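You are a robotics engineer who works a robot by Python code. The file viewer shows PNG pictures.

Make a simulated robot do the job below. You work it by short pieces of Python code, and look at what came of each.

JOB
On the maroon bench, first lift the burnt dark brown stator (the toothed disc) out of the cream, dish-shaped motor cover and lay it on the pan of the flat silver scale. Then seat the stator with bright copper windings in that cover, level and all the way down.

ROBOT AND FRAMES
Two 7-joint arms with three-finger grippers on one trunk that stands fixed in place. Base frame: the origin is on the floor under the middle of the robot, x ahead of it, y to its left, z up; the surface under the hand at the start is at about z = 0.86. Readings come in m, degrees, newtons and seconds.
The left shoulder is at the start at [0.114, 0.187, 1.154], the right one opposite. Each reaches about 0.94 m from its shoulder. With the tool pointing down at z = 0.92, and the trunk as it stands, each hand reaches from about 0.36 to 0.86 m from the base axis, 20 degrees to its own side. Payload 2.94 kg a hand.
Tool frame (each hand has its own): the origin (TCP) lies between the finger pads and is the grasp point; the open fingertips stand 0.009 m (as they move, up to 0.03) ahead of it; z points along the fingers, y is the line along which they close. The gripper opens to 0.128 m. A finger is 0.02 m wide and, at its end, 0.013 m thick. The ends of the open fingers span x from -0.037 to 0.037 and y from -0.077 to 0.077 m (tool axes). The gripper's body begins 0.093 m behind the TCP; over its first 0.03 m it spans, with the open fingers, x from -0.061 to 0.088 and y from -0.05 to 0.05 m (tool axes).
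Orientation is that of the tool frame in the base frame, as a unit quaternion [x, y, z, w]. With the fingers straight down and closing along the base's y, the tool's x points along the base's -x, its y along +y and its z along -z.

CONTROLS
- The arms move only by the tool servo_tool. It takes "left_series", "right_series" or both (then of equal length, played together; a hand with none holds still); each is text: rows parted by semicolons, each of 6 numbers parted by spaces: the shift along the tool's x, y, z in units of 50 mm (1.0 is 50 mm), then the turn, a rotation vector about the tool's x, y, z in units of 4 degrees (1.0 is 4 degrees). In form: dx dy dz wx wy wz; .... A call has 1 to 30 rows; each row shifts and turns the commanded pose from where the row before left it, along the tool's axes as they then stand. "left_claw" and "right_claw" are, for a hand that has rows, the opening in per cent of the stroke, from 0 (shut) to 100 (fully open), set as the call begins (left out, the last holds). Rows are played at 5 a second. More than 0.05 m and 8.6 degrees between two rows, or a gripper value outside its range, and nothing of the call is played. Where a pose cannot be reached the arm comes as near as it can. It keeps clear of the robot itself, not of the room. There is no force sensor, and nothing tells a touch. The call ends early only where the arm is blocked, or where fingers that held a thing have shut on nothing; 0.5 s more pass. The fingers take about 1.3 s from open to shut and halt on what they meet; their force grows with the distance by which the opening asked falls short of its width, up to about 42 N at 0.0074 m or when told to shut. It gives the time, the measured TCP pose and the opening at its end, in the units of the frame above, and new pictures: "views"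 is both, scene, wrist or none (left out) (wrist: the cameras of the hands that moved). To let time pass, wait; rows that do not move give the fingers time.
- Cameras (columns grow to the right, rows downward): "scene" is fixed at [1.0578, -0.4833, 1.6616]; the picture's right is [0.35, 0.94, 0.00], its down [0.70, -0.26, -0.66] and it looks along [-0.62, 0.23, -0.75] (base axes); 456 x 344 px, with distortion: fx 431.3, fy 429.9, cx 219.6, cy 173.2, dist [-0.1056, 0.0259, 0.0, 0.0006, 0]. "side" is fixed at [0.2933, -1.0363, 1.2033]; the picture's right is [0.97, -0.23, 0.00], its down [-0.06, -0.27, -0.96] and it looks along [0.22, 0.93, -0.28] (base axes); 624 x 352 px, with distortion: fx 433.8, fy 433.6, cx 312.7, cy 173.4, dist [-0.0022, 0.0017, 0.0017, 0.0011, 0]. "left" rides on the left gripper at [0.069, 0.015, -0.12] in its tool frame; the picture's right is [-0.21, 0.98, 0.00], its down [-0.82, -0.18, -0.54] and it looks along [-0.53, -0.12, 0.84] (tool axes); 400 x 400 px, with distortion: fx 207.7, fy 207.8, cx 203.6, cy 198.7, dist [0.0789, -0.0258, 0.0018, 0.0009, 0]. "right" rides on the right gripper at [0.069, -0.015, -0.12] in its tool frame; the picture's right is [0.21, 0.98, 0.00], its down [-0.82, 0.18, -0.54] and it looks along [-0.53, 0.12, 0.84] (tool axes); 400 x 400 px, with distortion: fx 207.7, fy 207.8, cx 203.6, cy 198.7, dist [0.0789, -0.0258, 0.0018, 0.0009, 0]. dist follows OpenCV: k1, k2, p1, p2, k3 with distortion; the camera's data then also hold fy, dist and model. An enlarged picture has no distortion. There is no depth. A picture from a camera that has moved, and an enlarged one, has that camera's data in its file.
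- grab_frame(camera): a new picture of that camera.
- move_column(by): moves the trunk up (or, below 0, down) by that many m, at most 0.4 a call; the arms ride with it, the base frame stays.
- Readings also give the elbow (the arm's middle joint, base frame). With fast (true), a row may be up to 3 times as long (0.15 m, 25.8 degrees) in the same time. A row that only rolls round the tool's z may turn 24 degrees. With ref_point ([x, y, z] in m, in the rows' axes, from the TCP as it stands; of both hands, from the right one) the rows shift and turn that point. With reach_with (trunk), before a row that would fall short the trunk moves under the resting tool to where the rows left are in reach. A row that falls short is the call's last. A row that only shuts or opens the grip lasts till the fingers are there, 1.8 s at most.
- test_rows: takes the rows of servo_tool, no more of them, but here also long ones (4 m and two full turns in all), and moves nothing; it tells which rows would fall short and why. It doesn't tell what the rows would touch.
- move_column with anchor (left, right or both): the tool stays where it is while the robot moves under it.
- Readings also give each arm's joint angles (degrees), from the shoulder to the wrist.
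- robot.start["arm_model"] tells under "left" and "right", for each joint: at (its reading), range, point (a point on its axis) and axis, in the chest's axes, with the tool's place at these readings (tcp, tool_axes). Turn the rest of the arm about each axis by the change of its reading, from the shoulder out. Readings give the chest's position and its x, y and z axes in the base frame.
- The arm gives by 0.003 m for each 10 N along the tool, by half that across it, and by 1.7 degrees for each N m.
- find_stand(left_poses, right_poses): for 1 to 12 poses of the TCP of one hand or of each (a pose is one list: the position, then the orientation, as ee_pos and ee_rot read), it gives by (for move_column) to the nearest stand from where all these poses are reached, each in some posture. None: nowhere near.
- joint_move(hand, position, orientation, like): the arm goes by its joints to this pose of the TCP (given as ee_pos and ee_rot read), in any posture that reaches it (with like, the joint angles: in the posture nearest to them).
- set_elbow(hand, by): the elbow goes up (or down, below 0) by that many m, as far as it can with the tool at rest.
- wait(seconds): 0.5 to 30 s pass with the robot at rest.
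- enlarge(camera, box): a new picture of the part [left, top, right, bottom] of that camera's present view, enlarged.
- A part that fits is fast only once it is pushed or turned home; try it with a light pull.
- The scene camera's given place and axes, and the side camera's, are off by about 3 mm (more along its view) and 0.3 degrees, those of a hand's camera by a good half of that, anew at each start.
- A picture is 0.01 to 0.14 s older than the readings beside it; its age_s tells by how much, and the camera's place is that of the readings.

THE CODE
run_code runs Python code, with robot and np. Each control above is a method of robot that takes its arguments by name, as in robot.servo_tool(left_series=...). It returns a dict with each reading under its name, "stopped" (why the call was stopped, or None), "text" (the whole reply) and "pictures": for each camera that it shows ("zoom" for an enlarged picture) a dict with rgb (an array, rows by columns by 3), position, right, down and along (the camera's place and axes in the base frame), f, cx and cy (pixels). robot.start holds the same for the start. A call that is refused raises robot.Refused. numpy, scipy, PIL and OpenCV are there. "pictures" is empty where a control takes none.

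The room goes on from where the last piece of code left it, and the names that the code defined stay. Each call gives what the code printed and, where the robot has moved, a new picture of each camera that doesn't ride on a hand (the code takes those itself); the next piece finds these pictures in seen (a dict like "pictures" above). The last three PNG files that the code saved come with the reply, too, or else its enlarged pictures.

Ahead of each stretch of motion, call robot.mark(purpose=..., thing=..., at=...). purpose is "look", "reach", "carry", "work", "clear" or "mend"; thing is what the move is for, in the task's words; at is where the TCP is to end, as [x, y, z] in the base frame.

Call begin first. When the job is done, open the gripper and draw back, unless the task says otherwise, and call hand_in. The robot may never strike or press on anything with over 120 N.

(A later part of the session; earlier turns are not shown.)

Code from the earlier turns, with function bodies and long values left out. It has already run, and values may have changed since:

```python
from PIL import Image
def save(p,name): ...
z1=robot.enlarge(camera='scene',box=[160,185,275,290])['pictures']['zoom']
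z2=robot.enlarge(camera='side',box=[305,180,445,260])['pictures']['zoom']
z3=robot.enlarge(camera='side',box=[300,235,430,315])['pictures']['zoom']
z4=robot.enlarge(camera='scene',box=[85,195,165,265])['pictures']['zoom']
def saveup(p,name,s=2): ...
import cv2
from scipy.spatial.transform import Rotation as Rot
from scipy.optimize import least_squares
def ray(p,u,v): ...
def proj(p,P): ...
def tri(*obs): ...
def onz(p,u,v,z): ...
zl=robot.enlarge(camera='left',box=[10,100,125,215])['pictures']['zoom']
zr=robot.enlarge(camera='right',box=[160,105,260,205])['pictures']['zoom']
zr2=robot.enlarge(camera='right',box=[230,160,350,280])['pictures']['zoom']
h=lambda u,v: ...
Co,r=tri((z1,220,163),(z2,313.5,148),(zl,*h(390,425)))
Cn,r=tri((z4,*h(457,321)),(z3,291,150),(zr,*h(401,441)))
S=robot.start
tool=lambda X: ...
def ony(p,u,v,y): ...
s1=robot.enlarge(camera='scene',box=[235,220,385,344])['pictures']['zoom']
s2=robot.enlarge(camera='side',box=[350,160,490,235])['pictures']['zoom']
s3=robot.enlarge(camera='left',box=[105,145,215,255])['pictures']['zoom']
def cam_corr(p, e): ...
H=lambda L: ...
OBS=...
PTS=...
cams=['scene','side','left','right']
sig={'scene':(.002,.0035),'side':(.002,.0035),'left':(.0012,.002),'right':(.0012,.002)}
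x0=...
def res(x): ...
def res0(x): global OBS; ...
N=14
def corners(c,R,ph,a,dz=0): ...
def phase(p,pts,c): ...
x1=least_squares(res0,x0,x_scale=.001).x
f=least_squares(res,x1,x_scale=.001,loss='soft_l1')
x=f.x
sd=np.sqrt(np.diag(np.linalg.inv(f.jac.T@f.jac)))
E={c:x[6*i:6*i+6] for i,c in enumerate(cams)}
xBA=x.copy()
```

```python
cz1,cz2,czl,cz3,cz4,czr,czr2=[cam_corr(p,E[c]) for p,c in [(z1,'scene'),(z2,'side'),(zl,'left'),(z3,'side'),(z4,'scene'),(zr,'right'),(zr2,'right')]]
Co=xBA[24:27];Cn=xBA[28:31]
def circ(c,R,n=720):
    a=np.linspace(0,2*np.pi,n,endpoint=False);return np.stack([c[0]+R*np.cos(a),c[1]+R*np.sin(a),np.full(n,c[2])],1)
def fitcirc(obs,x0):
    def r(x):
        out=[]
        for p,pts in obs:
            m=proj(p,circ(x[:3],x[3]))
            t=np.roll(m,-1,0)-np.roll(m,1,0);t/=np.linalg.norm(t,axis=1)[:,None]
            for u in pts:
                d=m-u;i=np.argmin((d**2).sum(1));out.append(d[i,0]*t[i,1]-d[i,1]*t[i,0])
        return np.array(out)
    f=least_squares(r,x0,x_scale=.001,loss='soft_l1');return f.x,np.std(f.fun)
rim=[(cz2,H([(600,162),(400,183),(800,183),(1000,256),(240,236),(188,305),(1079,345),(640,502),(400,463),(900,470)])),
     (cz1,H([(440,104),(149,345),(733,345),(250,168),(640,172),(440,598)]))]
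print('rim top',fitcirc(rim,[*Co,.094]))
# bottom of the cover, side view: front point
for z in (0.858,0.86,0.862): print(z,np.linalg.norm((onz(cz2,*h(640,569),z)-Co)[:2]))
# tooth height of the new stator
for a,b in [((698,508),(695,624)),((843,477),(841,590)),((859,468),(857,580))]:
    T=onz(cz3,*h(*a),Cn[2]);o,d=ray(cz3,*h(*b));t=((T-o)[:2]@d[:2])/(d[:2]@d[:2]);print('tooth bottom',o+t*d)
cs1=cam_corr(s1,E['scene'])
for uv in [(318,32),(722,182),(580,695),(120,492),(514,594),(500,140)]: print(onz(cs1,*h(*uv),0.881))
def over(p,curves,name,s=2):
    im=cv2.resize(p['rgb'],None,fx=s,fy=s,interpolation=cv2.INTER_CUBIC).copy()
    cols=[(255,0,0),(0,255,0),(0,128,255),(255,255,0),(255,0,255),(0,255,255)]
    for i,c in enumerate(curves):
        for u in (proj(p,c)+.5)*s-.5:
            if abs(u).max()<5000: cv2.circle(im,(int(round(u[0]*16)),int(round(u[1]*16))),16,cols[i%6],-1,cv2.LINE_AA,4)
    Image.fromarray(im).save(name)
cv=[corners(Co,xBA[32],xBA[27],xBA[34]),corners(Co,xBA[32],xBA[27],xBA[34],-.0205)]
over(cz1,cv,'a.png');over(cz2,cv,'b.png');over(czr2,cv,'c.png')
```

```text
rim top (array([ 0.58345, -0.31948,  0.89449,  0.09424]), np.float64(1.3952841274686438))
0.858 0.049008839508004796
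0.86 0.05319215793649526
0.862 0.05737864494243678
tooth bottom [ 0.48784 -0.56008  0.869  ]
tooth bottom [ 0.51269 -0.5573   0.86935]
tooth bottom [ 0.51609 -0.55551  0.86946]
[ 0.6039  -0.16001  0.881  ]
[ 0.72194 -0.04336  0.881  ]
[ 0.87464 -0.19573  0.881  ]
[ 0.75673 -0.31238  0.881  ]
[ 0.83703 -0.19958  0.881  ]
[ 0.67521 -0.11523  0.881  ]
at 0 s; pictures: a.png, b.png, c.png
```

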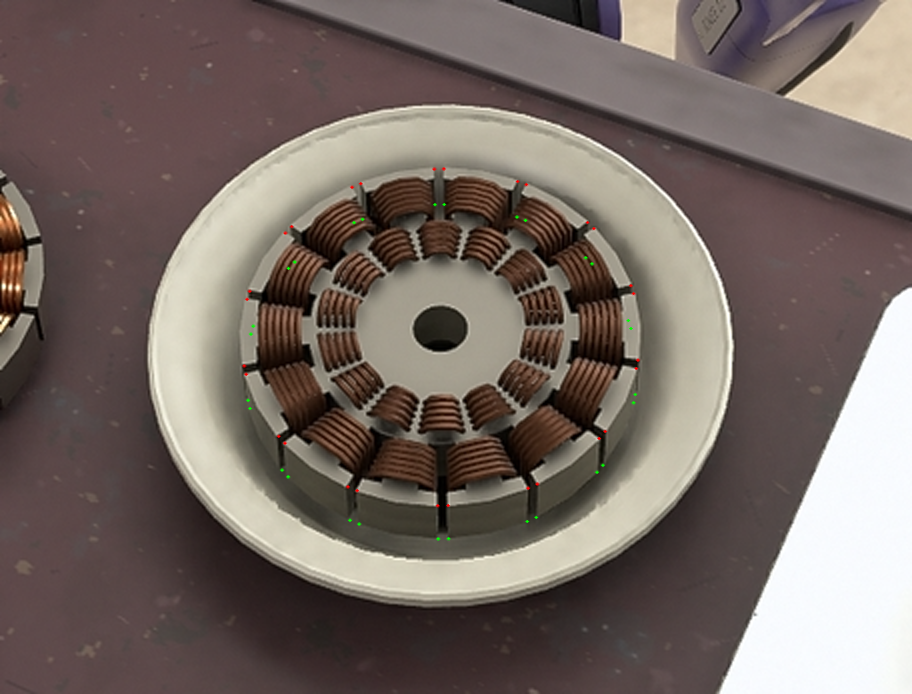

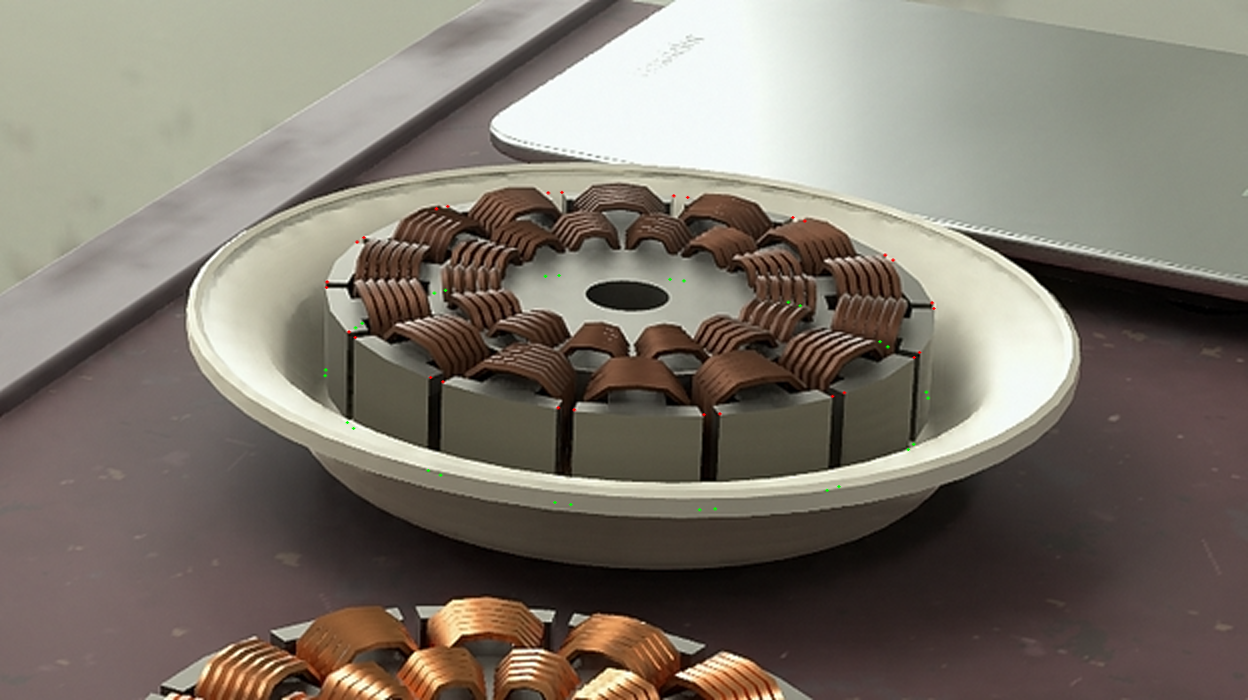

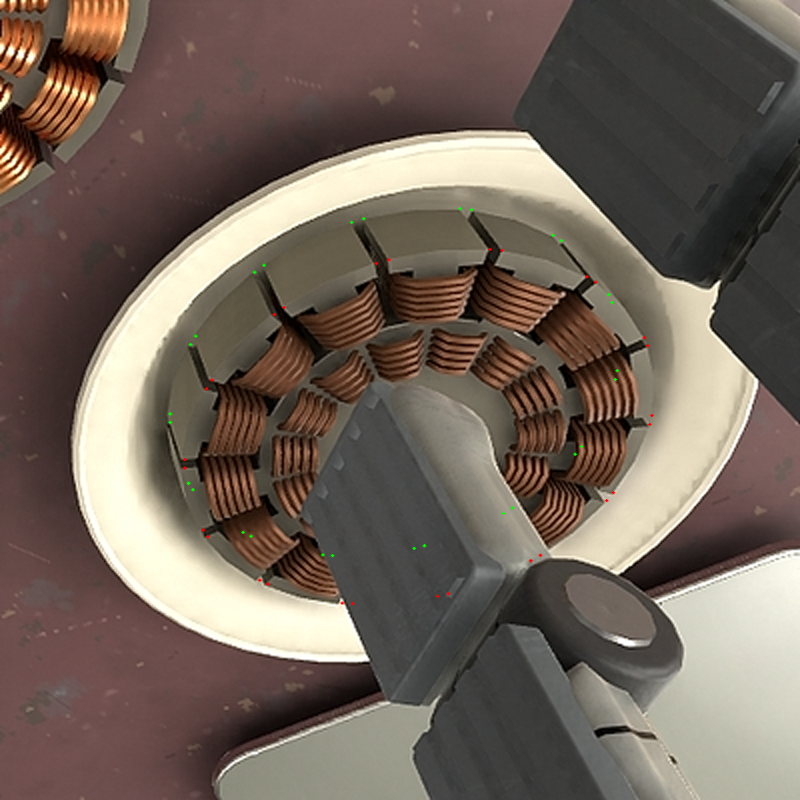

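```python
for z in (0.858,0.861,0.864):
    print(z,onz(czr2,*h(382,95),z),onz(cz3,*h(1185,427),z),onz(cz3,*h(1086,280),z),onz(cz3,*h(377,78),z),onz(czr,*h(215,762),z))
print(tri((czr2,*h(382,95)),(cz3,*h(377,78))),tri((czr,*h(215,762)),(cz3,*h(1185,427))))
for p,uv in [(cz1,(440,561)),(czr2,(440,187)),(czl,(470,205))]:
    print([(z,round(float(np.linalg.norm((onz(p,*h(*uv),z)-Co)[:2])),4)) for z in (0.878,0.882,0.886,0.89)])
def Rdown(yaw): return Rot.from_euler('z',yaw,degrees=True)*Rot.from_quat([0,1,0,0])
poses=[[*p,*Rdown(y).as_quat()] for p,y in [((.5835,-.3196,.90),-6.4),((.5835,-.3196,.98),-6.4),((.7294,-.168,.905),-6.4),((.7294,-.168,.98),-6.4),((.492,-.496,.888),-5),((.492,-.496,.98),-5)]]
print(robot.find_stand(right_poses=[[float(v) for v in p] for p in poses])['text'])
cv=[circ(Co*[1,1,0]+[0,0,.885],.074,90),circ(Co*[1,1,0]+[0,0,.8925],.090,90)]
zz=robot.enlarge(camera='side',box=[318,192,432,250])['pictures']['zoom']
over(cam_corr(zz,E['side']),cv,'a.png');over(czl,cv,'b.png');over(cz1,cv,'c.png')
```

```text
0.858 [ 0.5006  -0.35223  0.858  ] [ 0.5969  -0.50899  0.858  ] [ 0.60402 -0.45764  0.858  ] [ 0.50131 -0.34485  0.858  ] [ 0.59561 -0.51781  0.858  ]
0.861 [ 0.49945 -0.3538   0.861  ] [ 0.59425 -0.51356  0.861  ] [ 0.60131 -0.46267  0.861  ] [ 0.4995  -0.35086  0.861  ] [ 0.59363 -0.51794  0.861  ]
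0.864 [ 0.49829 -0.35538  0.864  ] [ 0.59159 -0.51814  0.864  ] [ 0.59859 -0.4677   0.864  ] [ 0.49768 -0.35688  0.864  ] [ 0.59164 -0.51808  0.864  ]
(array([ 0.49847, -0.35488,  0.86304]), [0.0002, 0.0002]) (array([ 0.59165, -0.51808,  0.86397]), [0.0, 0.0])
[(0.878, 0.0721), (0.882, 0.0742), (0.886, 0.0764), (0.89, 0.0786)]
[(0.878, 0.0706), (0.882, 0.0729), (0.886, 0.0754), (0.89, 0.0778)]
[(0.878, 0.0705), (0.882, 0.0725), (0.886, 0.0746), (0.89, 0.0767)]
by: None
at 0 s; pictures: scene, side, a.png, b.png, c.png
```

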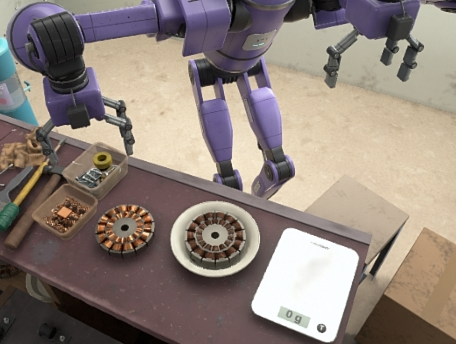

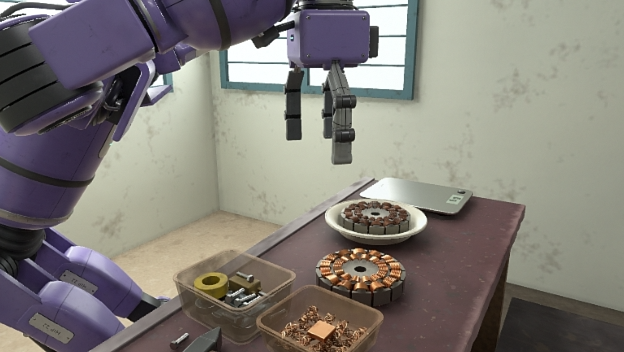

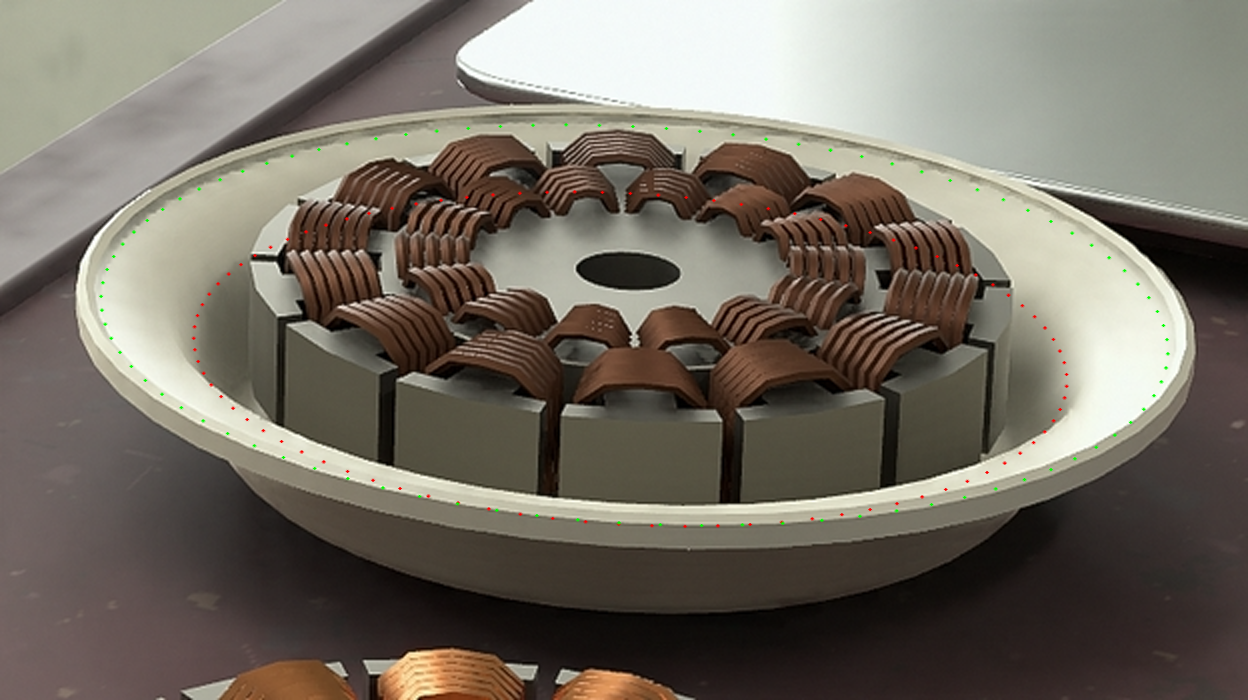

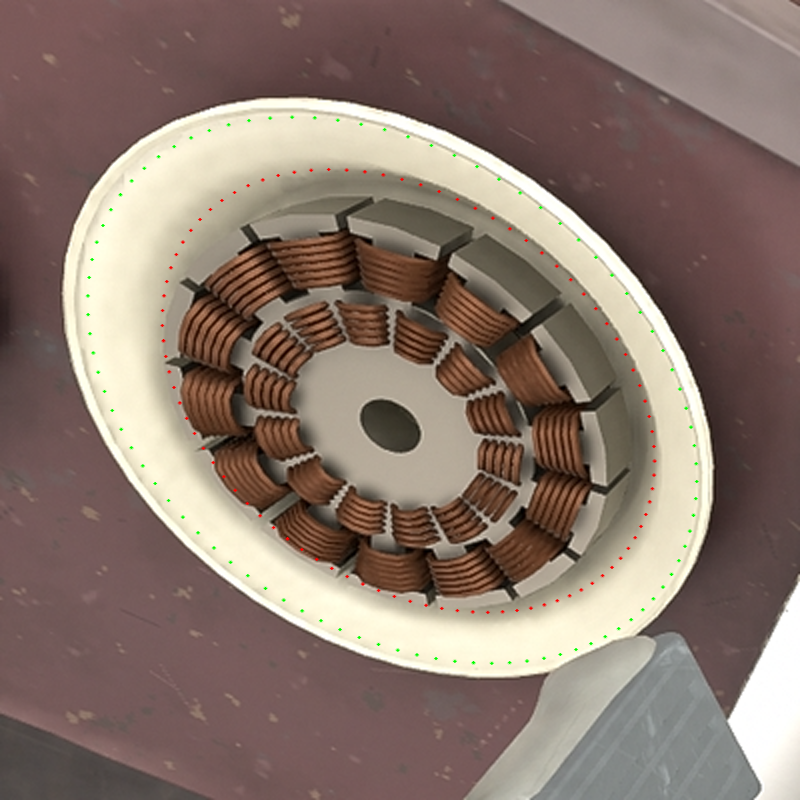

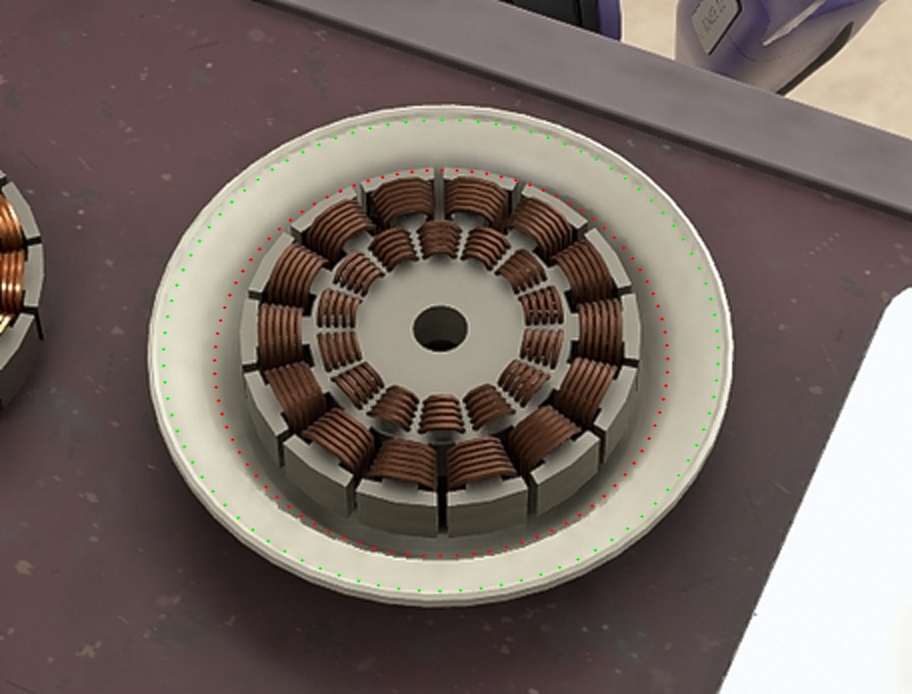

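```python
def pose(p,y): return [float(v) for v in [*p,*Rdown(y).as_quat()]]
for p,y in [((.5835,-.3196,.90),-6.4),((.5835,-.3196,.98),-6.4),((.7294,-.168,.905),-6.4),((.7294,-.168,.95),-6.4),((.7294,-.168,.98),-6.4),((.492,-.496,.888),-5),((.492,-.496,.98),-5)]:
    print(p,y,robot.find_stand(right_poses=[pose(p,y)])['text'],'| L',robot.find_stand(left_poses=[pose(p,y)])['text'])
def rows_from(p0,R0,way):
    out=[]
    for p,R in way:
        d=R0.inv().apply(np.array(p)-p0)/.05;w=np.degrees((R0.inv()*R).as_rotvec())/4
        out.append(' '.join('%.5f'%v for v in [*d,*w]));p0=np.array(p,float);R0=R
    return '; '.join(out)
p0=np.array(S['right_ee_pos']);Q0=Rot.from_quat(S['right_ee_rot'])
way=[(p,Rdown(y)) for p,y in [((.5835,-.3196,.98),-6.4),((.5835,-.3196,.90),-6.4),((.5835,-.3196,.95),-6.4),((.66,-.24,.95),-6.4),((.7294,-.168,.95),-6.4),((.7294,-.168,.905),-6.4),((.7294,-.168,.95),-6.4),((.492,-.496,.95),-5),((.492,-.496,.888),-5)]]
print(robot.test_rows(right_series=rows_from(p0,Q0,way))['text'])
```

```text
(0.5835, -0.3196, 0.9) -6.4 by: 0.0 | L by: None
(0.5835, -0.3196, 0.98) -6.4 by: 0.0 | L by: None
(0.7294, -0.168, 0.905) -6.4 by: None | L by: None
(0.7294, -0.168, 0.95) -6.4 by: None | L by: None
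(0.7294, -0.168, 0.98) -6.4 by: 0.1 | L by: None
(0.492, -0.496, 0.888) -5 by: 0.0 | L by: None
(0.492, -0.496, 0.98) -5 by: 0.0 | L by: None
right hand would fall short: row 1, 2, 4, 5, 6, 7, 8 (row 1: the arm would meet the robot's body; short by 0.01 m and 0.0 degrees; another posture of the arm reaches the last pose; with reach_with the robot looks for a place from which the rows are in reach)
at 0 s; pictures: scene, side
```

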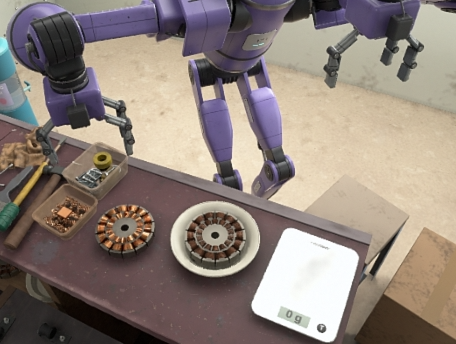

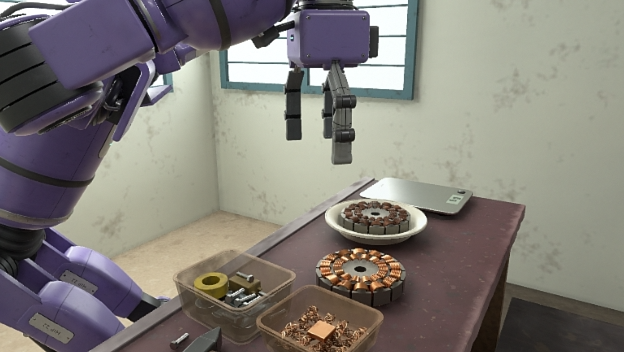

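```python
for y in (-58,-32,-6.4,19.3,45,70.7):
    way=[(p,Rdown(y)) for p in [(.5835,-.3196,.98),(.5835,-.3196,.90),(.5835,-.3196,.95),(.66,-.24,.95),(.7294,-.168,.95),(.7294,-.168,.905)]]
    print(y,robot.test_rows(right_series=rows_from(p0,Q0,way))['text'])
pl=np.array(S['left_ee_pos']);Ql=Rot.from_quat(S['left_ee_rot'])
for tgt in [(.544,.15,1.205),(.48,.3,1.15)]:
  for y in (-6.4,19.3):
    way=[(p,Rdown(y)) for p in [(.5835,-.3196,.98),(.5835,-.3196,.90),(.5835,-.3196,.95),(.66,-.24,.95),(.7294,-.168,.95),(.7294,-.168,.905)]]
    wl=[(tgt,Ql)]*6
    print('L',tgt,y,robot.test_rows(right_series=rows_from(p0,Q0,way),left_series=rows_from(pl,Ql,wl))['text'])
```

```text
-58 right hand would fall short: row 2, 4, 5, 6 (row 2: the arm would meet the robot's body; short by 0.068 m and 0.0 degrees; the last pose is in reach with the trunk moved by 0.05 m; with reach_with the robot looks for a place from which the rows are in reach)
-32 right hand would fall short: row 1, 2, 4, 5, 6 (row 1: the arm would meet the robot's body; short by 0.033 m and 4.0 degrees; the last pose is in reach with the trunk moved by 0.05 m; with reach_with the robot looks for a place from which the rows are in reach)
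-6.4 right hand would fall short: row 1, 2, 4, 5, 6 (row 1: the arm would meet the robot's body; short by 0.01 m and 0.0 degrees; the last pose is in reach with the trunk moved by 0.05 m; with reach_with the robot looks for a place from which the rows are in reach)
19.3 right hand would fall short: row 1, 2, 4, 5, 6 (row 1: the arm would meet the robot's body; short by 0.011 m and 1.0 degrees; the last pose is in reach with the trunk moved by 0.05 m; with reach_with the robot looks for a place from which the rows are in reach)
45 right hand would fall short: row 1, 2, 4, 5, 6 (row 1: the arm would meet the robot's body; short by 0.021 m and 4.0 degrees; the last pose is in reach with the trunk moved by 0.05 m; with reach_with the robot looks for a place from which the rows are in reach)
70.7 right hand would fall short: row 1, 2, 4, 5, 6 (row 1: the arm would meet the robot's body; short by 0.04 m and 11.0 degrees; the last pose is in reach with the trunk moved by 0.05 m; with reach_with the robot looks for a place from which the rows are in reach)
L (0.544, 0.15, 1.205) -6.4 right hand would fall short: row 1, 2, 4, 5, 6 (row 1: the arm would meet the robot's body; short by 0.01 m and 0.0 degrees; the last pose is in reach with the trunk moved by 0.05 m; with reach_with the robot looks for a place from which the rows are in reach)
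L (0.544, 0.15, 1.205) 19.3 right hand would fall short: row 1, 2, 4, 5, 6 (row 1: the arm would meet the robot's body; short by 0.011 m and 1.0 degrees; the last pose is in reach with the trunk moved by 0.05 m; with reach_with the robot looks for a place from which the rows are in reach)
L (0.48, 0.3, 1.15) -6.4 right hand would fall short: row 1, 2, 4, 5, 6 (row 1: the arm would meet the robot's body; short by 0.01 m and 0.0 degrees; the last pose is in reach with the trunk moved by 0.05 m; with reach_with the robot looks for a place from which the rows are in reach)
L (0.48, 0.3, 1.15) 19.3 right hand would fall short: row 1, 2, 4, 5, 6 (row 1: the arm would meet the robot's body; short by 0.02 m and 1.0 degrees; the last pose is in reach with the trunk moved by 0.05 m; with reach_with the robot looks for a place from which the rows are in reach)
at 0 s; pictures: scene, side
```

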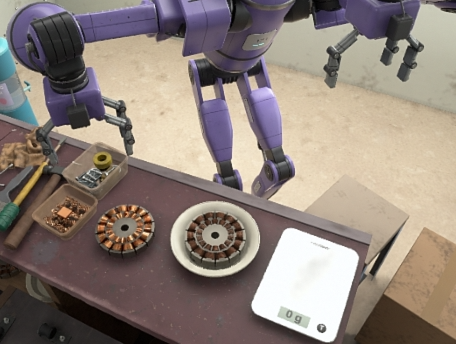

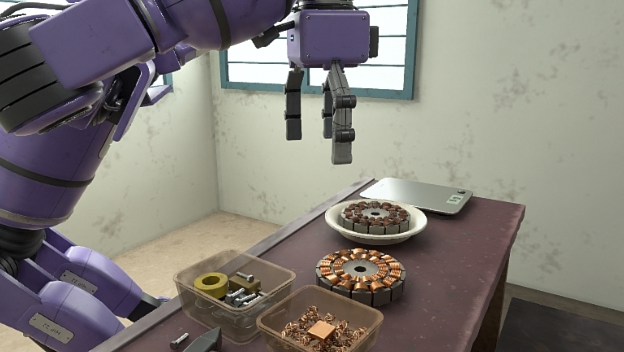

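```python
AM=S['arm_model']
def fk(q,hand='right',st=S):
    m=AM[hand];R=np.eye(3);t=np.zeros(3);pts=[]
    for i in range(7):
        a=np.array(m['axis'][i]);a=a/np.linalg.norm(a);p=np.array(m['point'][i])
        pts.append(R@p+t)
        Ri=Rot.from_rotvec(a*np.radians(q[i]-m['at'][i])).as_matrix()
        t=t+R@(p-Ri@p);R=R@Ri
    C=np.array(st['chest axes']).T;c=np.array(st['chest position'])
    return C@(R@m['tcp']+t)+c,C@R@np.array(m['tool_axes']).T,np.array([C@p+c for p in pts])
print(fk(S['right_joint angles']))
def ik(p,R,q0,hand='right',ez=None,st=S):
    lo,hi=np.array(AM[hand]['range']).T
    def r(q):
        P,M,pts=fk(q,hand,st)
        o=np.r_[(P-p)*1000,np.degrees((R.inv()*Rot.from_matrix(M)).as_rotvec())*5,(q-q0)*.002]
        return o if ez is None else np.r_[o,(pts[3][2]-ez)*30]
    f=least_squares(r,np.clip(q0,lo+.01,hi-.01),bounds=(lo,hi));return f.x,np.abs(f.fun[:6]).max(),fk(f.x,hand,st)[2][3]
for nm,p in [('new',(.492,-.496,.888)),('cover',(.5835,-.3196,.90)),('cover hi',(.5835,-.3196,.96)),('scale',(.7294,-.168,.905)),('scale hi',(.7294,-.168,.95))]:
    for ez in (1.1,1.15,1.2,1.25,1.3):
        q,e,el=ik(np.array(p),Rdown(-6.4),np.array([100,50,-30,70,100,-100,60.]),ez=ez);print(nm,np.round(q,0),round(e,2),np.round(el,3))
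for x_,y_ in [(.70,-.14),(.715,-.155),(.73,-.168),(.73,-.2),(.73,-.25),(.66,-.24)]:
    print(x_,y_,[robot.find_stand(right_poses=[pose((x_,y_,.905),y)])['text'] for y in (-32,-6.4,19.3,45)])
```

```text
(array([ 0.43567, -0.51734,  1.08287]), array([[-1.00005,  0.00125, -0.00107],
       [ 0.00134,  1.     , -0.00036],
       [ 0.00107, -0.00031, -1.00005]]), array([[ 0.08311, -0.1251 ,  1.13166],
       [ 0.08403, -0.1981 ,  1.13108],
       [ 0.09096, -0.30671,  1.13987],
       [ 0.13482, -0.55735,  1.17401],
       [ 0.23478, -0.56532,  1.22385],
       [ 0.436  , -0.51726,  1.32087],
       [ 0.43589, -0.51728,  1.26588]]))
new [ 163.  113. -147.  101.   98.  -72.   20.] 0.12 [ 0.172 -0.54   1.224]
new [ 163.  113. -147.  101.   98.  -72.   20.] 0.07 [ 0.172 -0.54   1.224]
new [ 163.  112. -147.  101.   98.  -72.   20.] 0.02 [ 0.172 -0.54   1.224]
new [ 32. 114. -20. 100. 109. -67.  18.] 0.0 [ 0.18  -0.531  1.25 ]
new [ 13. 125. -11.  99. 121. -56.  12.] 0.0 [ 0.203 -0.5    1.3  ]
cover [ 76.  80. -35. 102.  85. -97.  45.] 0.0 [ 0.302 -0.502  1.1  ]
cover [ 89.  86. -54. 102.  92. -88.  45.] 0.0 [ 0.301 -0.504  1.15 ]
cover [109.  90. -82. 103.  97. -79.  44.] 0.0 [ 0.304 -0.497  1.2  ]
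cover [ 133.   88. -113.  103.  104.  -69.   42.] 0.0 [ 0.309 -0.481  1.25 ]
cover [ 152.   82. -139.  102.  112.  -59.   39.] 0.0 [ 0.319 -0.453  1.3  ]
cover hi [  77.   78.  -26.  101.   86. -107.   45.] 0.0 [ 0.312 -0.495  1.1  ]
cover hi [ 88.  85. -44. 101.  93. -98.  45.] 0.0 [ 0.304 -0.502  1.15 ]
cover hi [106.  90. -69. 102.  99. -89.  44.] 0.0 [ 0.299 -0.5    1.2  ]
cover hi [ 131.   91. -101.  102.  105.  -80.   42.] 0.0 [ 0.296 -0.489  1.25 ]
cover hi [ 154.   87. -131.  102.  112.  -70.   39.] 0.0 [ 0.298 -0.468  1.3  ]
scale [103.  52. -54.  68.  78. -98.  43.] 0.0 [ 0.444 -0.342  1.1  ]
scale [113.  56. -74.  68.  91. -89.  44.] 0.0 [ 0.444 -0.348  1.15 ]
scale [124.  57. -95.  68. 105. -79.  43.] 0.0 [ 0.444 -0.339  1.2  ]
scale [ 135.   54. -118.   68.  121.  -69.   38.] 0.0 [ 0.444 -0.313  1.25 ]
scale [ 147.   45. -146.   68.  147.  -58.   26.] 0.0 [ 0.443 -0.254  1.299]
scale hi [ 103.   50.  -45.   67.   73. -107.   42.] 0.0 [ 0.448 -0.333  1.1  ]
scale hi [112.  55. -64.  68.  87. -97.  44.] 0.0 [ 0.445 -0.346  1.15 ]
scale hi [122.  58. -85.  68. 101. -87.  43.] 0.0 [ 0.442 -0.344  1.2  ]
scale hi [ 134.   57. -107.   68.  115.  -77.   40.] 0.0 [ 0.438 -0.327  1.25 ]
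scale hi [ 146.   51. -132.   67.  134.  -67.   32.] 0.0 [ 0.434 -0.288  1.3  ]
0.7 -0.14 ['by: 0.0', 'by: 0.0', 'by: 0.0', 'by: 0.1']
0.715 -0.155 ['by: 0.0', 'by: 0.0', 'by: 0.0', 'by: 0.1']
0.73 -0.168 ['by: None', 'by: None', 'by: None', 'by: None']
0.73 -0.2 ['by: 0.0', 'by: 0.0', 'by: 0.0', 'by: 0.0']
0.73 -0.25 ['by: 0.0', 'by: 0.0', 'by: 0.0', 'by: 0.0']
0.66 -0.24 ['by: -0.2', 'by: -0.2', 'by: -0.1', 'by: -0.2']
at 0 s; pictures: scene, side
```

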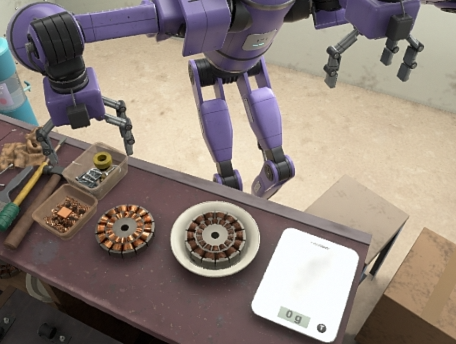

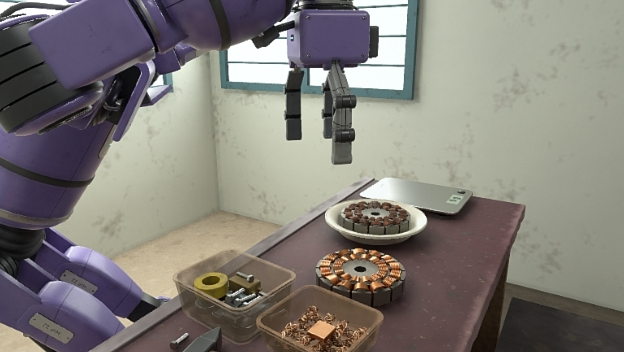

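```python
tail=[(.5835,-.3196,.94),(.5835,-.3196,.90),(.5835,-.3196,.95),(.66,-.24,.95),(.727,-.166,.95),(.727,-.166,.905),(.727,-.166,.95),(.492,-.496,.95),(.492,-.496,.888),(.492,-.496,.95),(.5835,-.3196,.95),(.5835,-.3196,.90)]
for head in ([(.45,-.50,.98)],[(.44,-.45,1.0),(.48,-.36,.97)],[(.44,-.35,1.05)],[(.52,-.52,1.0),(.58,-.45,.97)],[(.58,-.52,1.05)]):
    way=[(p,Rdown(-6.4)) for p in head+tail]
    print(head,robot.test_rows(right_series=rows_from(p0,Q0,way))['text'])
q0=np.array(S['right_joint angles'])
q1,e,el=ik(np.array((.5835,-.3196,.98)),Rdown(-6.4),np.array([88,85,-44,101,93,-98,45.]),ez=1.16);print(q1,el)
for t in np.linspace(0,1,11):
    P,M,pts=fk(q0+(q1-q0)*t);print(round(t,1),P,np.degrees(np.arccos(min(1,-M[2,2]))).round(1),pts[3])
```

```text
[(0.45, -0.5, 0.98)] right hand would fall short: row 2, 3, 5, 6, 7, 8, 9, 13 (row 2: the arm would meet the robot's body; short by 0.048 m and 0.0 degrees; another posture of the arm reaches the last pose; with reach_with the robot looks for a place from which the rows are in reach)
[(0.44, -0.45, 1.0), (0.48, -0.36, 0.97)] right hand would fall short: row 3, 4, 6, 7, 8, 9, 10, 14 (row 3: the arm would meet the robot's body; short by 0.039 m and 0.0 degrees; another posture of the arm reaches the last pose; with reach_with the robot looks for a place from which the rows are in reach)
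[(0.44, -0.35, 1.05)] right hand would fall short: row 2, 3, 4, 5, 6, 7, 8, 9, 13 (row 2: the arm would meet the robot's body; short by 0.056 m and 0.0 degrees; another posture of the arm reaches the last pose; with reach_with the robot looks for a place from which the rows are in reach)
[(0.52, -0.52, 1.0), (0.58, -0.45, 0.97)] right hand would fall short: row 2, 3, 4, 6, 7, 8, 9, 10, 14 (row 2: the arm would meet the robot's body; short by 0.033 m and 0.0 degrees; another posture of the arm reaches the last pose; with reach_with the robot looks for a place from which the rows are in reach)
[(0.58, -0.52, 1.05)] right hand would fall short: row 1, 2, 3, 5, 6, 7, 8, 9, 13 (row 1: the arm would meet the robot's body; short by 0.009 m and 0.0 degrees; another posture of the arm reaches the last pose; with reach_with the robot looks for a place from which the rows are in reach)
[ 90.75574  86.02889 -44.55748 100.84473  94.53174 -99.52186  44.91232] [ 0.30517 -0.50126  1.16   ]
0.0 [ 0.43567 -0.51734  1.08287] 0.0 [ 0.13482 -0.55735  1.17401]
0.1 [ 0.44959 -0.5069   1.06289] 1.3 [ 0.1459  -0.55715  1.16147]
0.2 [ 0.46498 -0.49304  1.04421] 2.6 [ 0.15942 -0.55579  1.15034]
0.3 [ 0.48139 -0.47597  1.02735] 3.6 [ 0.17509 -0.55317  1.14112]
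0.4 [ 0.49827 -0.45612  1.01275] 4.4 [ 0.19254 -0.54926  1.1343 ]
0.5 [ 0.5151  -0.43406  1.00068] 4.8 [ 0.21133 -0.54403  1.13026]
0.6 [ 0.53133 -0.41053  0.99131] 4.8 [ 0.23092 -0.53754  1.12935]
0.7 [ 0.54654 -0.38638  0.98466] 4.3 [ 0.25072 -0.52987  1.13179]
0.8 [ 0.5604  -0.36253  0.98065] 3.3 [ 0.27011 -0.52115  1.13772]
0.9 [ 0.57273 -0.33996  0.97915] 1.8 [ 0.28847 -0.51155  1.14715]
1.0 [ 0.5835 -0.3196  0.98  ] 0.0 [ 0.30517 -0.50126  1.16   ]
at 0 s; pictures: scene, side
```

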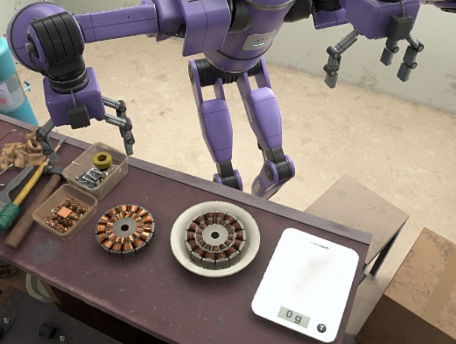

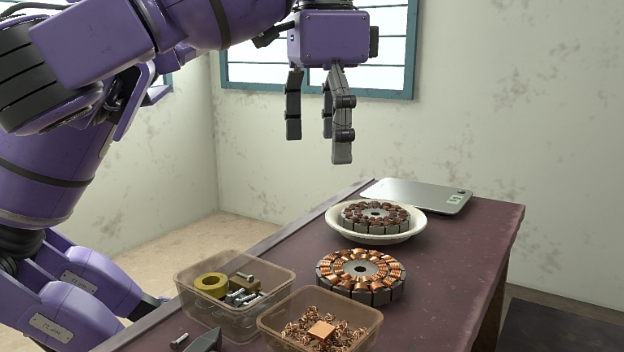

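```python
YAW=-6.4
robot.mark(purpose='reach',thing='burnt dark brown stator',at=[0.5834,-0.3207,0.899])
st=robot.joint_move(hand='right',position=[0.5834,-0.3207,0.99],orientation=[float(v) for v in Rdown(YAW).as_quat()],like=[float(v) for v in q1])
print(st['text'])
A1=robot.grab_frame(camera='right');print(A1['text']);A1=A1['pictures']['right']
def boxof(p,P,m=6):
    u=proj(p,P);lo=u.min(0)-m;hi=u.max(0)+m;Hh,W=p['rgb'].shape[:2]
    return [int(max(0,lo[0])),int(max(0,lo[1])),int(min(W,hi[0])),int(min(Hh,hi[1]))]
A1z=robot.enlarge(camera='right',box=boxof(A1,circ(Co,.066,60)))['pictures']['zoom']
saveup(A1,'a.png');over(cam_corr(A1z,E['right']),[corners(Co,xBA[32],xBA[27],xBA[34])],'b.png',3)
stA1=st
```

```text
Traceback (most recent call last):
  File "code17", line 3, in <module>
    st=robot.joint_move(hand='right',position=[0.5834,-0.3207,0.99],orientation=[float(v) for v in Rdown(YAW).as_quat()],like=[float(v) for v in q1])
Refused: it found no way there; nothing moved
at 0 s; pictures: scene, side
```

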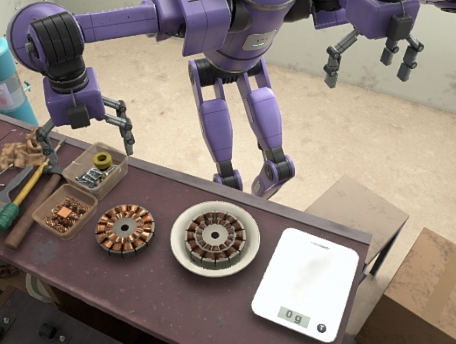

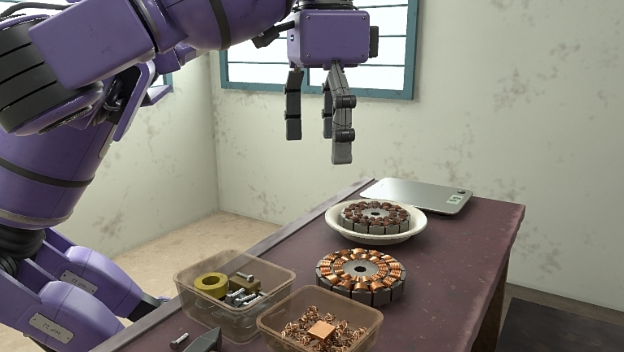

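```python
mir=lambda p:(p[0],-p[1],p[2])
way=[(mir(p),Rdown(6.4)) for p in [(.5835,-.3196,.99)]+tail]
r=robot.test_rows(left_series=rows_from(pl,Ql,way));print('mirror',r['text'],[k for k in r])
for p in [(.5835,-.3196,.99),(.5835,-.3196,1.03),(.5835,-.3196,1.08),(.7,-.52,.99),(.7,-.4,.99),(.43,-.2,.99),(.43,-.1,.95),(.52,-.3196,.99),(.55,-.38,.99),(.55,-.38,.9)]:
    print(p,robot.test_rows(right_series=rows_from(p0,Q0,[(p,Rdown(-6.4))]))['text'])
```

```text
mirror every row is in reach ['stopped', 'text', 'every row is in reach', 'pictures']
(0.5835, -0.3196, 0.99) right hand would fall short: row 1 (row 1: the arm would meet the robot's body; short by 0.011 m and 0.0 degrees; another posture of the arm reaches the last pose; with reach_with the robot looks for a place from which the rows are in reach)
(0.5835, -0.3196, 1.03) every row is in reach
(0.5835, -0.3196, 1.08) every row is in reach
(0.7, -0.52, 0.99) right hand would fall short: row 1 (row 1: the arm would meet the robot's body; short by 0.14 m and 3.0 degrees; the last pose is in reach with the trunk moved by 0.05 m; with reach_with the robot looks for a place from which the rows are in reach)
(0.7, -0.4, 0.99) right hand would fall short: row 1 (row 1: the arm would meet the robot's body; short by 0.141 m and 3.0 degrees; another posture of the arm reaches the last pose; with reach_with the robot looks for a place from which the rows are in reach)
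(0.43, -0.2, 0.99) every row is in reach
(0.43, -0.1, 0.95) right hand would fall short: row 1 (row 1: the arm would meet the robot's body; short by 0.022 m and 0.0 degrees; another posture of the arm reaches the last pose; with reach_with the robot looks for a place from which the rows are in reach)
(0.52, -0.3196, 0.99) every row is in reach
(0.55, -0.38, 0.99) every row is in reach
(0.55, -0.38, 0.9) right hand would fall short: row 1 (row 1: the arm would meet the robot's body; short by 0.031 m and 1.0 degrees; another posture of the arm reaches the last pose; with reach_with the robot looks for a place from which the rows are in reach)
at 0 s; pictures: scene, side
```

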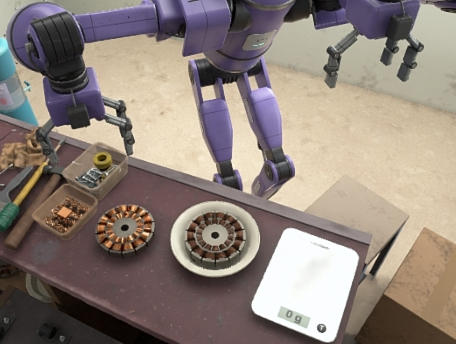

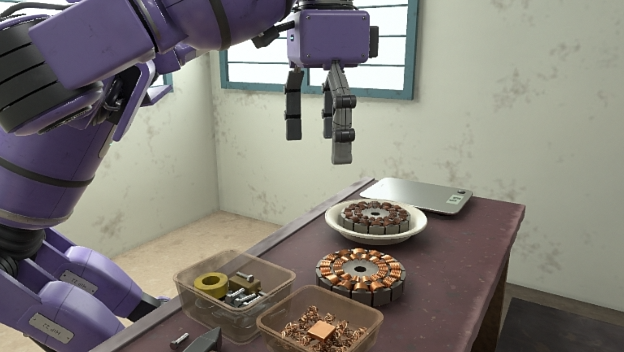

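```python
robot.mark(purpose='reach',thing='burnt dark brown stator',at=[0.5834,-0.3207,0.899])
st=None
for ez in (1.12,1.18,1.21,1.25):
    q1,e,el=ik(np.array((.5834,-.3207,1.0)),Rdown(YAW),np.array([88,85,-44,101,93,-98,45.]),ez=ez)
    try:
        st=robot.joint_move(hand='right',position=[0.5834,-0.3207,1.0],orientation=[float(v) for v in Rdown(YAW).as_quat()],like=[float(v) for v in q1])
        print(q1,st['text']);break
    except robot.Refused as ex: print(ez,np.round(q1),ex)
```

```text
1.12 [  83.   79.  -27.  100.   89. -111.   45.] it found no way there; nothing moved
1.18 [ 97.  88. -50. 100.  97. -99.  44.] it found no way there; nothing moved
1.21 [109.  91. -67. 101. 101. -94.  44.] it found no way there; nothing moved
1.25 [130.  92. -93. 101. 105. -87.  42.] it found no way there; nothing moved
at 0 s; pictures: scene, side
```

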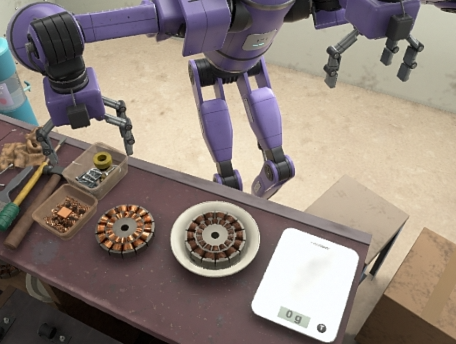

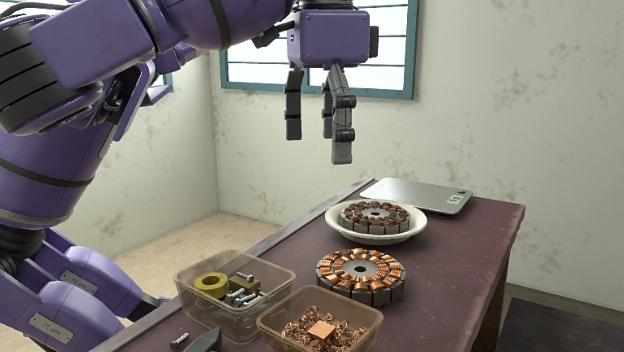

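```python
t2=[(.5835,-.3196,.96),(.5835,-.3196,.90),(.5835,-.3196,.95),(.727,-.166,.95),(.727,-.166,.905)]
for mid in [(.45,-.48,1.0),(.42,-.38,1.0),(.38,-.42,1.0),(.5,-.42,1.0)]:
  for tilt in (0,-15,-30):
    Rm=Rot.from_euler('y',tilt,degrees=True)*Rdown(-3)
    way=[(mid,Rm)]+([((.5835,-.3196,1.0),Rm)] if tilt else [])+[(p,Rdown(-6.4)) for p in t2]
    print(mid,tilt,robot.test_rows(right_series=rows_from(p0,Q0,way))['text'][:130])
```

```text
(0.45, -0.48, 1.0) 0 right hand would fall short: row 2, 3, 5, 6 (row 2: the arm would meet the robot's body; short by 0.021 m and 0.0 degrees; the las
(0.45, -0.48, 1.0) -15 right hand would fall short: row 3, 4, 6, 7 (row 3: the arm would meet the robot's body; short by 0.018 m and 7.0 degrees; the las
(0.45, -0.48, 1.0) -30 right hand would fall short: row 3, 4, 6, 7 (row 3: the arm would meet the robot's body; short by 0.004 m and 3.0 degrees; the las
(0.42, -0.38, 1.0) 0 right hand would fall short: row 2, 3, 5, 6 (row 2: the arm would meet the robot's body; short by 0.044 m and 1.0 degrees; the las
(0.42, -0.38, 1.0) -15 right hand would fall short: row 3, 4, 6, 7 (row 3: the arm would meet the robot's body; short by 0.018 m and 7.0 degrees; the las
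(0.42, -0.38, 1.0) -30 right hand would fall short: row 3, 4, 6, 7 (row 3: the arm would meet the robot's body; short by 0.004 m and 3.0 degrees; the las
(0.38, -0.42, 1.0) 0 right hand would fall short: row 2, 3, 5, 6 (row 2: the arm would meet the robot's body; short by 0.035 m and 0.0 degrees; the las
(0.38, -0.42, 1.0) -15 right hand would fall short: row 3, 4, 6, 7 (row 3: the arm would meet the robot's body; short by 0.02 m and 8.0 degrees; the last
(0.38, -0.42, 1.0) -30 right hand would fall short: row 3, 4, 6, 7 (row 3: the arm would meet the robot's body; short by 0.004 m and 3.0 degrees; the las
(0.5, -0.42, 1.0) 0 right hand would fall short: row 2, 3, 5, 6 (row 2: the arm would meet the robot's body; short by 0.034 m and 1.0 degrees; the las
(0.5, -0.42, 1.0) -15 right hand would fall short: row 3, 4, 6, 7 (row 3: the arm would meet the robot's body; short by 0.019 m and 8.0 degrees; the las
(0.5, -0.42, 1.0) -30 right hand would fall short: row 3, 4, 6, 7 (row 3: the arm would meet the robot's body; short by 0.005 m and 4.0 degrees; the las
at 0 s; pictures: scene, side
```

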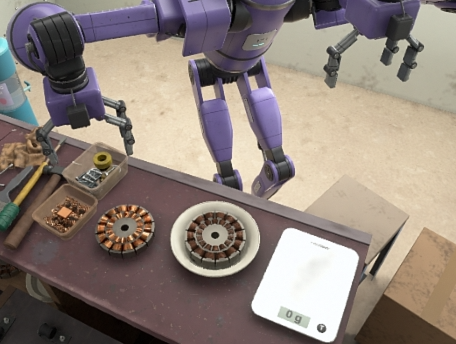

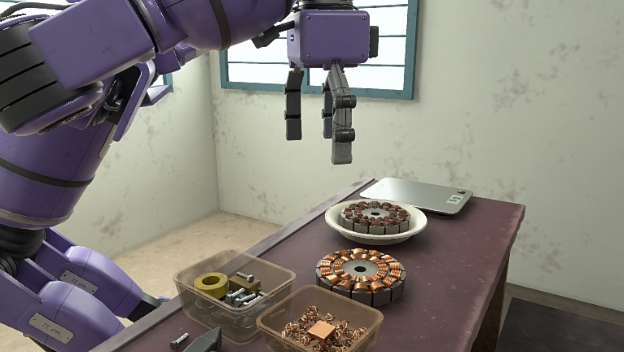

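```python
def Rt(tilt,roll=0,y=-3): return Rot.from_euler('x',roll,degrees=True)*Rot.from_euler('y',tilt,degrees=True)*Rdown(y)
def T(head): 
    way=head+[(p,Rdown(-6.4)) for p in t2]
    return robot.test_rows(right_series=rows_from(p0,Q0,way))['text'][:135]
for tilt,roll in [(-45,0),(-70,0),(-30,-25),(0,-25),(-30,25),(-50,-30)]:
    for mid in [(.5835,-.32,1.02),(.62,-.25,1.02)]:
        print(tilt,roll,mid,T([(mid,Rt(tilt,roll))]))
for mid in [(.36,-.25,1.0),(.40,-.18,.99),(.36,-.3,.95),(.5,-.2,1.0),(.5835,-.32,1.08),(.68,-.25,1.08)]:
    print(mid,T([(mid,Rdown(-3))]))
```

```text
-45 0 (0.5835, -0.32, 1.02) right hand would fall short: row 2, 3, 5, 6 (row 2: the arm would meet the robot's body; short by 0.009 m and 7.0 degrees; the last pos
-45 0 (0.62, -0.25, 1.02) right hand would fall short: row 2, 3, 5, 6 (row 2: the arm would meet the robot's body; short by 0.032 m and 16.0 degrees; the last po
-70 0 (0.5835, -0.32, 1.02) right hand would fall short: row 2, 3, 5, 6 (row 2: the arm would meet the robot's body; short by 0.003 m and 3.0 degrees; the last pos
-70 0 (0.62, -0.25, 1.02) right hand would fall short: row 3, 5, 6 (row 3: the arm would meet the robot's body; short by 0.04 m and 0.0 degrees; the last pose is
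-30 -25 (0.5835, -0.32, 1.02) right hand would fall short: row 2, 3, 5, 6 (row 2: the arm would meet the robot's body; short by 0.029 m and 19.0 degrees; the last po
-30 -25 (0.62, -0.25, 1.02) right hand would fall short: row 2, 3, 5, 6 (row 2: the arm would meet the robot's body; short by 0.039 m and 15.0 degrees; the last po
0 -25 (0.5835, -0.32, 1.02) right hand would fall short: row 1, 2, 3, 4, 5, 6 (row 1: the arm would meet the robot's body; short by 0.011 m and 1.0 degrees; the la
0 -25 (0.62, -0.25, 1.02) right hand would fall short: row 1, 2, 3, 4, 5, 6 (row 1: the arm would meet the robot's body; short by 0.071 m and 6.0 degrees; the la
-30 25 (0.5835, -0.32, 1.02) right hand would fall short: row 2, 3, 5, 6 (row 2: the arm would meet the robot's body; short by 0.004 m and 3.0 degrees; the last pos
-30 25 (0.62, -0.25, 1.02) right hand would fall short: row 2, 3, 5, 6 (row 2: the arm would meet the robot's body; short by 0.019 m and 8.0 degrees; the last pos
-50 -30 (0.5835, -0.32, 1.02) right hand would fall short: row 3, 5, 6 (row 3: the arm would meet the robot's body; short by 0.049 m and 0.0 degrees; the last pose i
-50 -30 (0.62, -0.25, 1.02) right hand would fall short: row 2, 3, 5, 6 (row 2: the arm would meet the robot's body; short by 0.009 m and 6.0 degrees; the last pos
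(0.36, -0.25, 1.0) right hand would fall short: row 2, 3, 5, 6 (row 2: the arm would meet the robot's body; short by 0.047 m and 1.0 degrees; the last pos
(0.4, -0.18, 0.99) right hand would fall short: row 2, 3, 5, 6 (row 2: the arm would meet the robot's body; short by 0.023 m and 0.0 degrees; the last pos
(0.36, -0.3, 0.95) right hand would fall short: row 2, 3, 5, 6 (row 2: the arm would meet the robot's body; short by 0.033 m and 1.0 degrees; the last pos
(0.5, -0.2, 1.0) right hand would fall short: row 3, 4, 5, 6 (row 3: the arm would meet the robot's body; short by 0.059 m and 0.0 degrees; the last pos
(0.5835, -0.32, 1.08) right hand would fall short: row 2, 3, 5, 6 (row 2: the arm would meet the robot's body; short by 0.018 m and 1.0 degrees; the last pos
(0.68, -0.25, 1.08) right hand would fall short: row 1, 2, 3, 5, 6 (row 1: the arm would meet the robot's body; short by 0.092 m and 0.0 degrees; the last
at 0 s; pictures: scene, side
```

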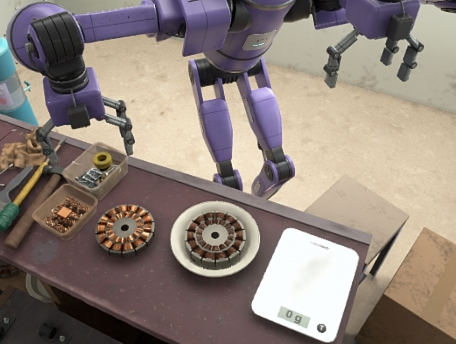

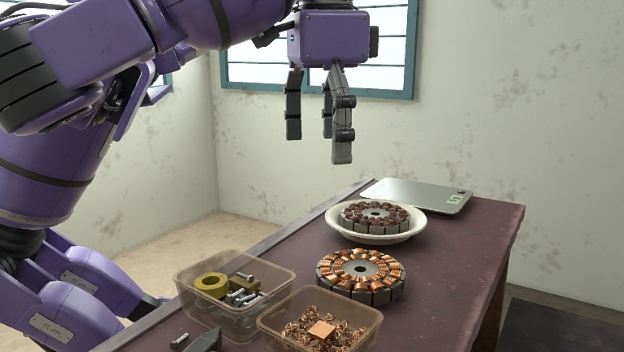

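```python
def jac(q):
    P,M,_=fk(q);J=np.zeros((6,7))
    for i in range(7):
        qq=q.copy();qq[i]+=.01;P2,M2,_=fk(qq);J[:3,i]=(P2-P)/.01;J[3:,i]=Rot.from_matrix(M2@M.T).as_rotvec()/.01
    return P,M,J
def follow(q,p,R,short=0,n=40):
    P0,M0,_=fk(q);R0_=Rot.from_matrix(M0);L=np.linalg.norm(p-P0);q=q.copy()
    for t in np.linspace(0,1-short/L,n):
        pt=P0+(p-P0)*t;Rt_=R0_*Rot.from_rotvec((R0_.inv()*R).as_rotvec()*t)
        for _ in range(2):
            P,M,J=jac(q);q+=np.linalg.pinv(J)@np.r_[pt-P,(Rt_*Rot.from_matrix(M).inv()).as_rotvec()]
    return q
for p,s in [((.5835,-.3196,.99),.011),((.7,-.52,.99),.14),((.7,-.4,.99),.141),((.43,-.1,.95),.022),((.55,-.38,.9),.031),((.58,-.52,1.05),.009),((.5835,-.3196,1.03),0),((.5835,-.3196,1.08),0),((.43,-.2,.99),0),((.55,-.38,.99),0)]:
    print(p,s,np.round(follow(q0,np.array(p),Rdown(-6.4),s)))
zz=robot.enlarge(camera='scene',box=[130,0,330,90])['pictures']['zoom'];saveup(zz,'a.png')
```

```text
(0.5835, -0.3196, 0.99) 0.011 [-16. 134.  41.  94. 121. -74.  33.]
(0.7, -0.52, 0.99) 0.14 [-12. 123.  37.  73. 118. -86.   4.]
(0.7, -0.4, 0.99) 0.141 [-13. 126.  39.  80. 119. -84.  13.]
(0.43, -0.1, 0.95) 0.022 [-12. 145.  49. 128. 117. -59.  76.]
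(0.55, -0.38, 0.9) 0.031 [-15. 124.  32. 100. 113. -67.  29.]
(0.58, -0.52, 1.05) 0.009 [-12. 124.  38.  70. 118. -88.   6.]
(0.5835, -0.3196, 1.03) 0 [-14. 135.  43.  91. 122. -78.  33.]
(0.5835, -0.3196, 1.08) 0 [-11. 135.  46.  87. 123. -85.  32.]
(0.43, -0.2, 0.99) 0 [ -6. 129.  46. 128. 116. -72.  66.]
(0.55, -0.38, 0.99) 0 [-11. 125.  38.  97. 116. -77.  30.]
at 0 s; pictures: a.png
```

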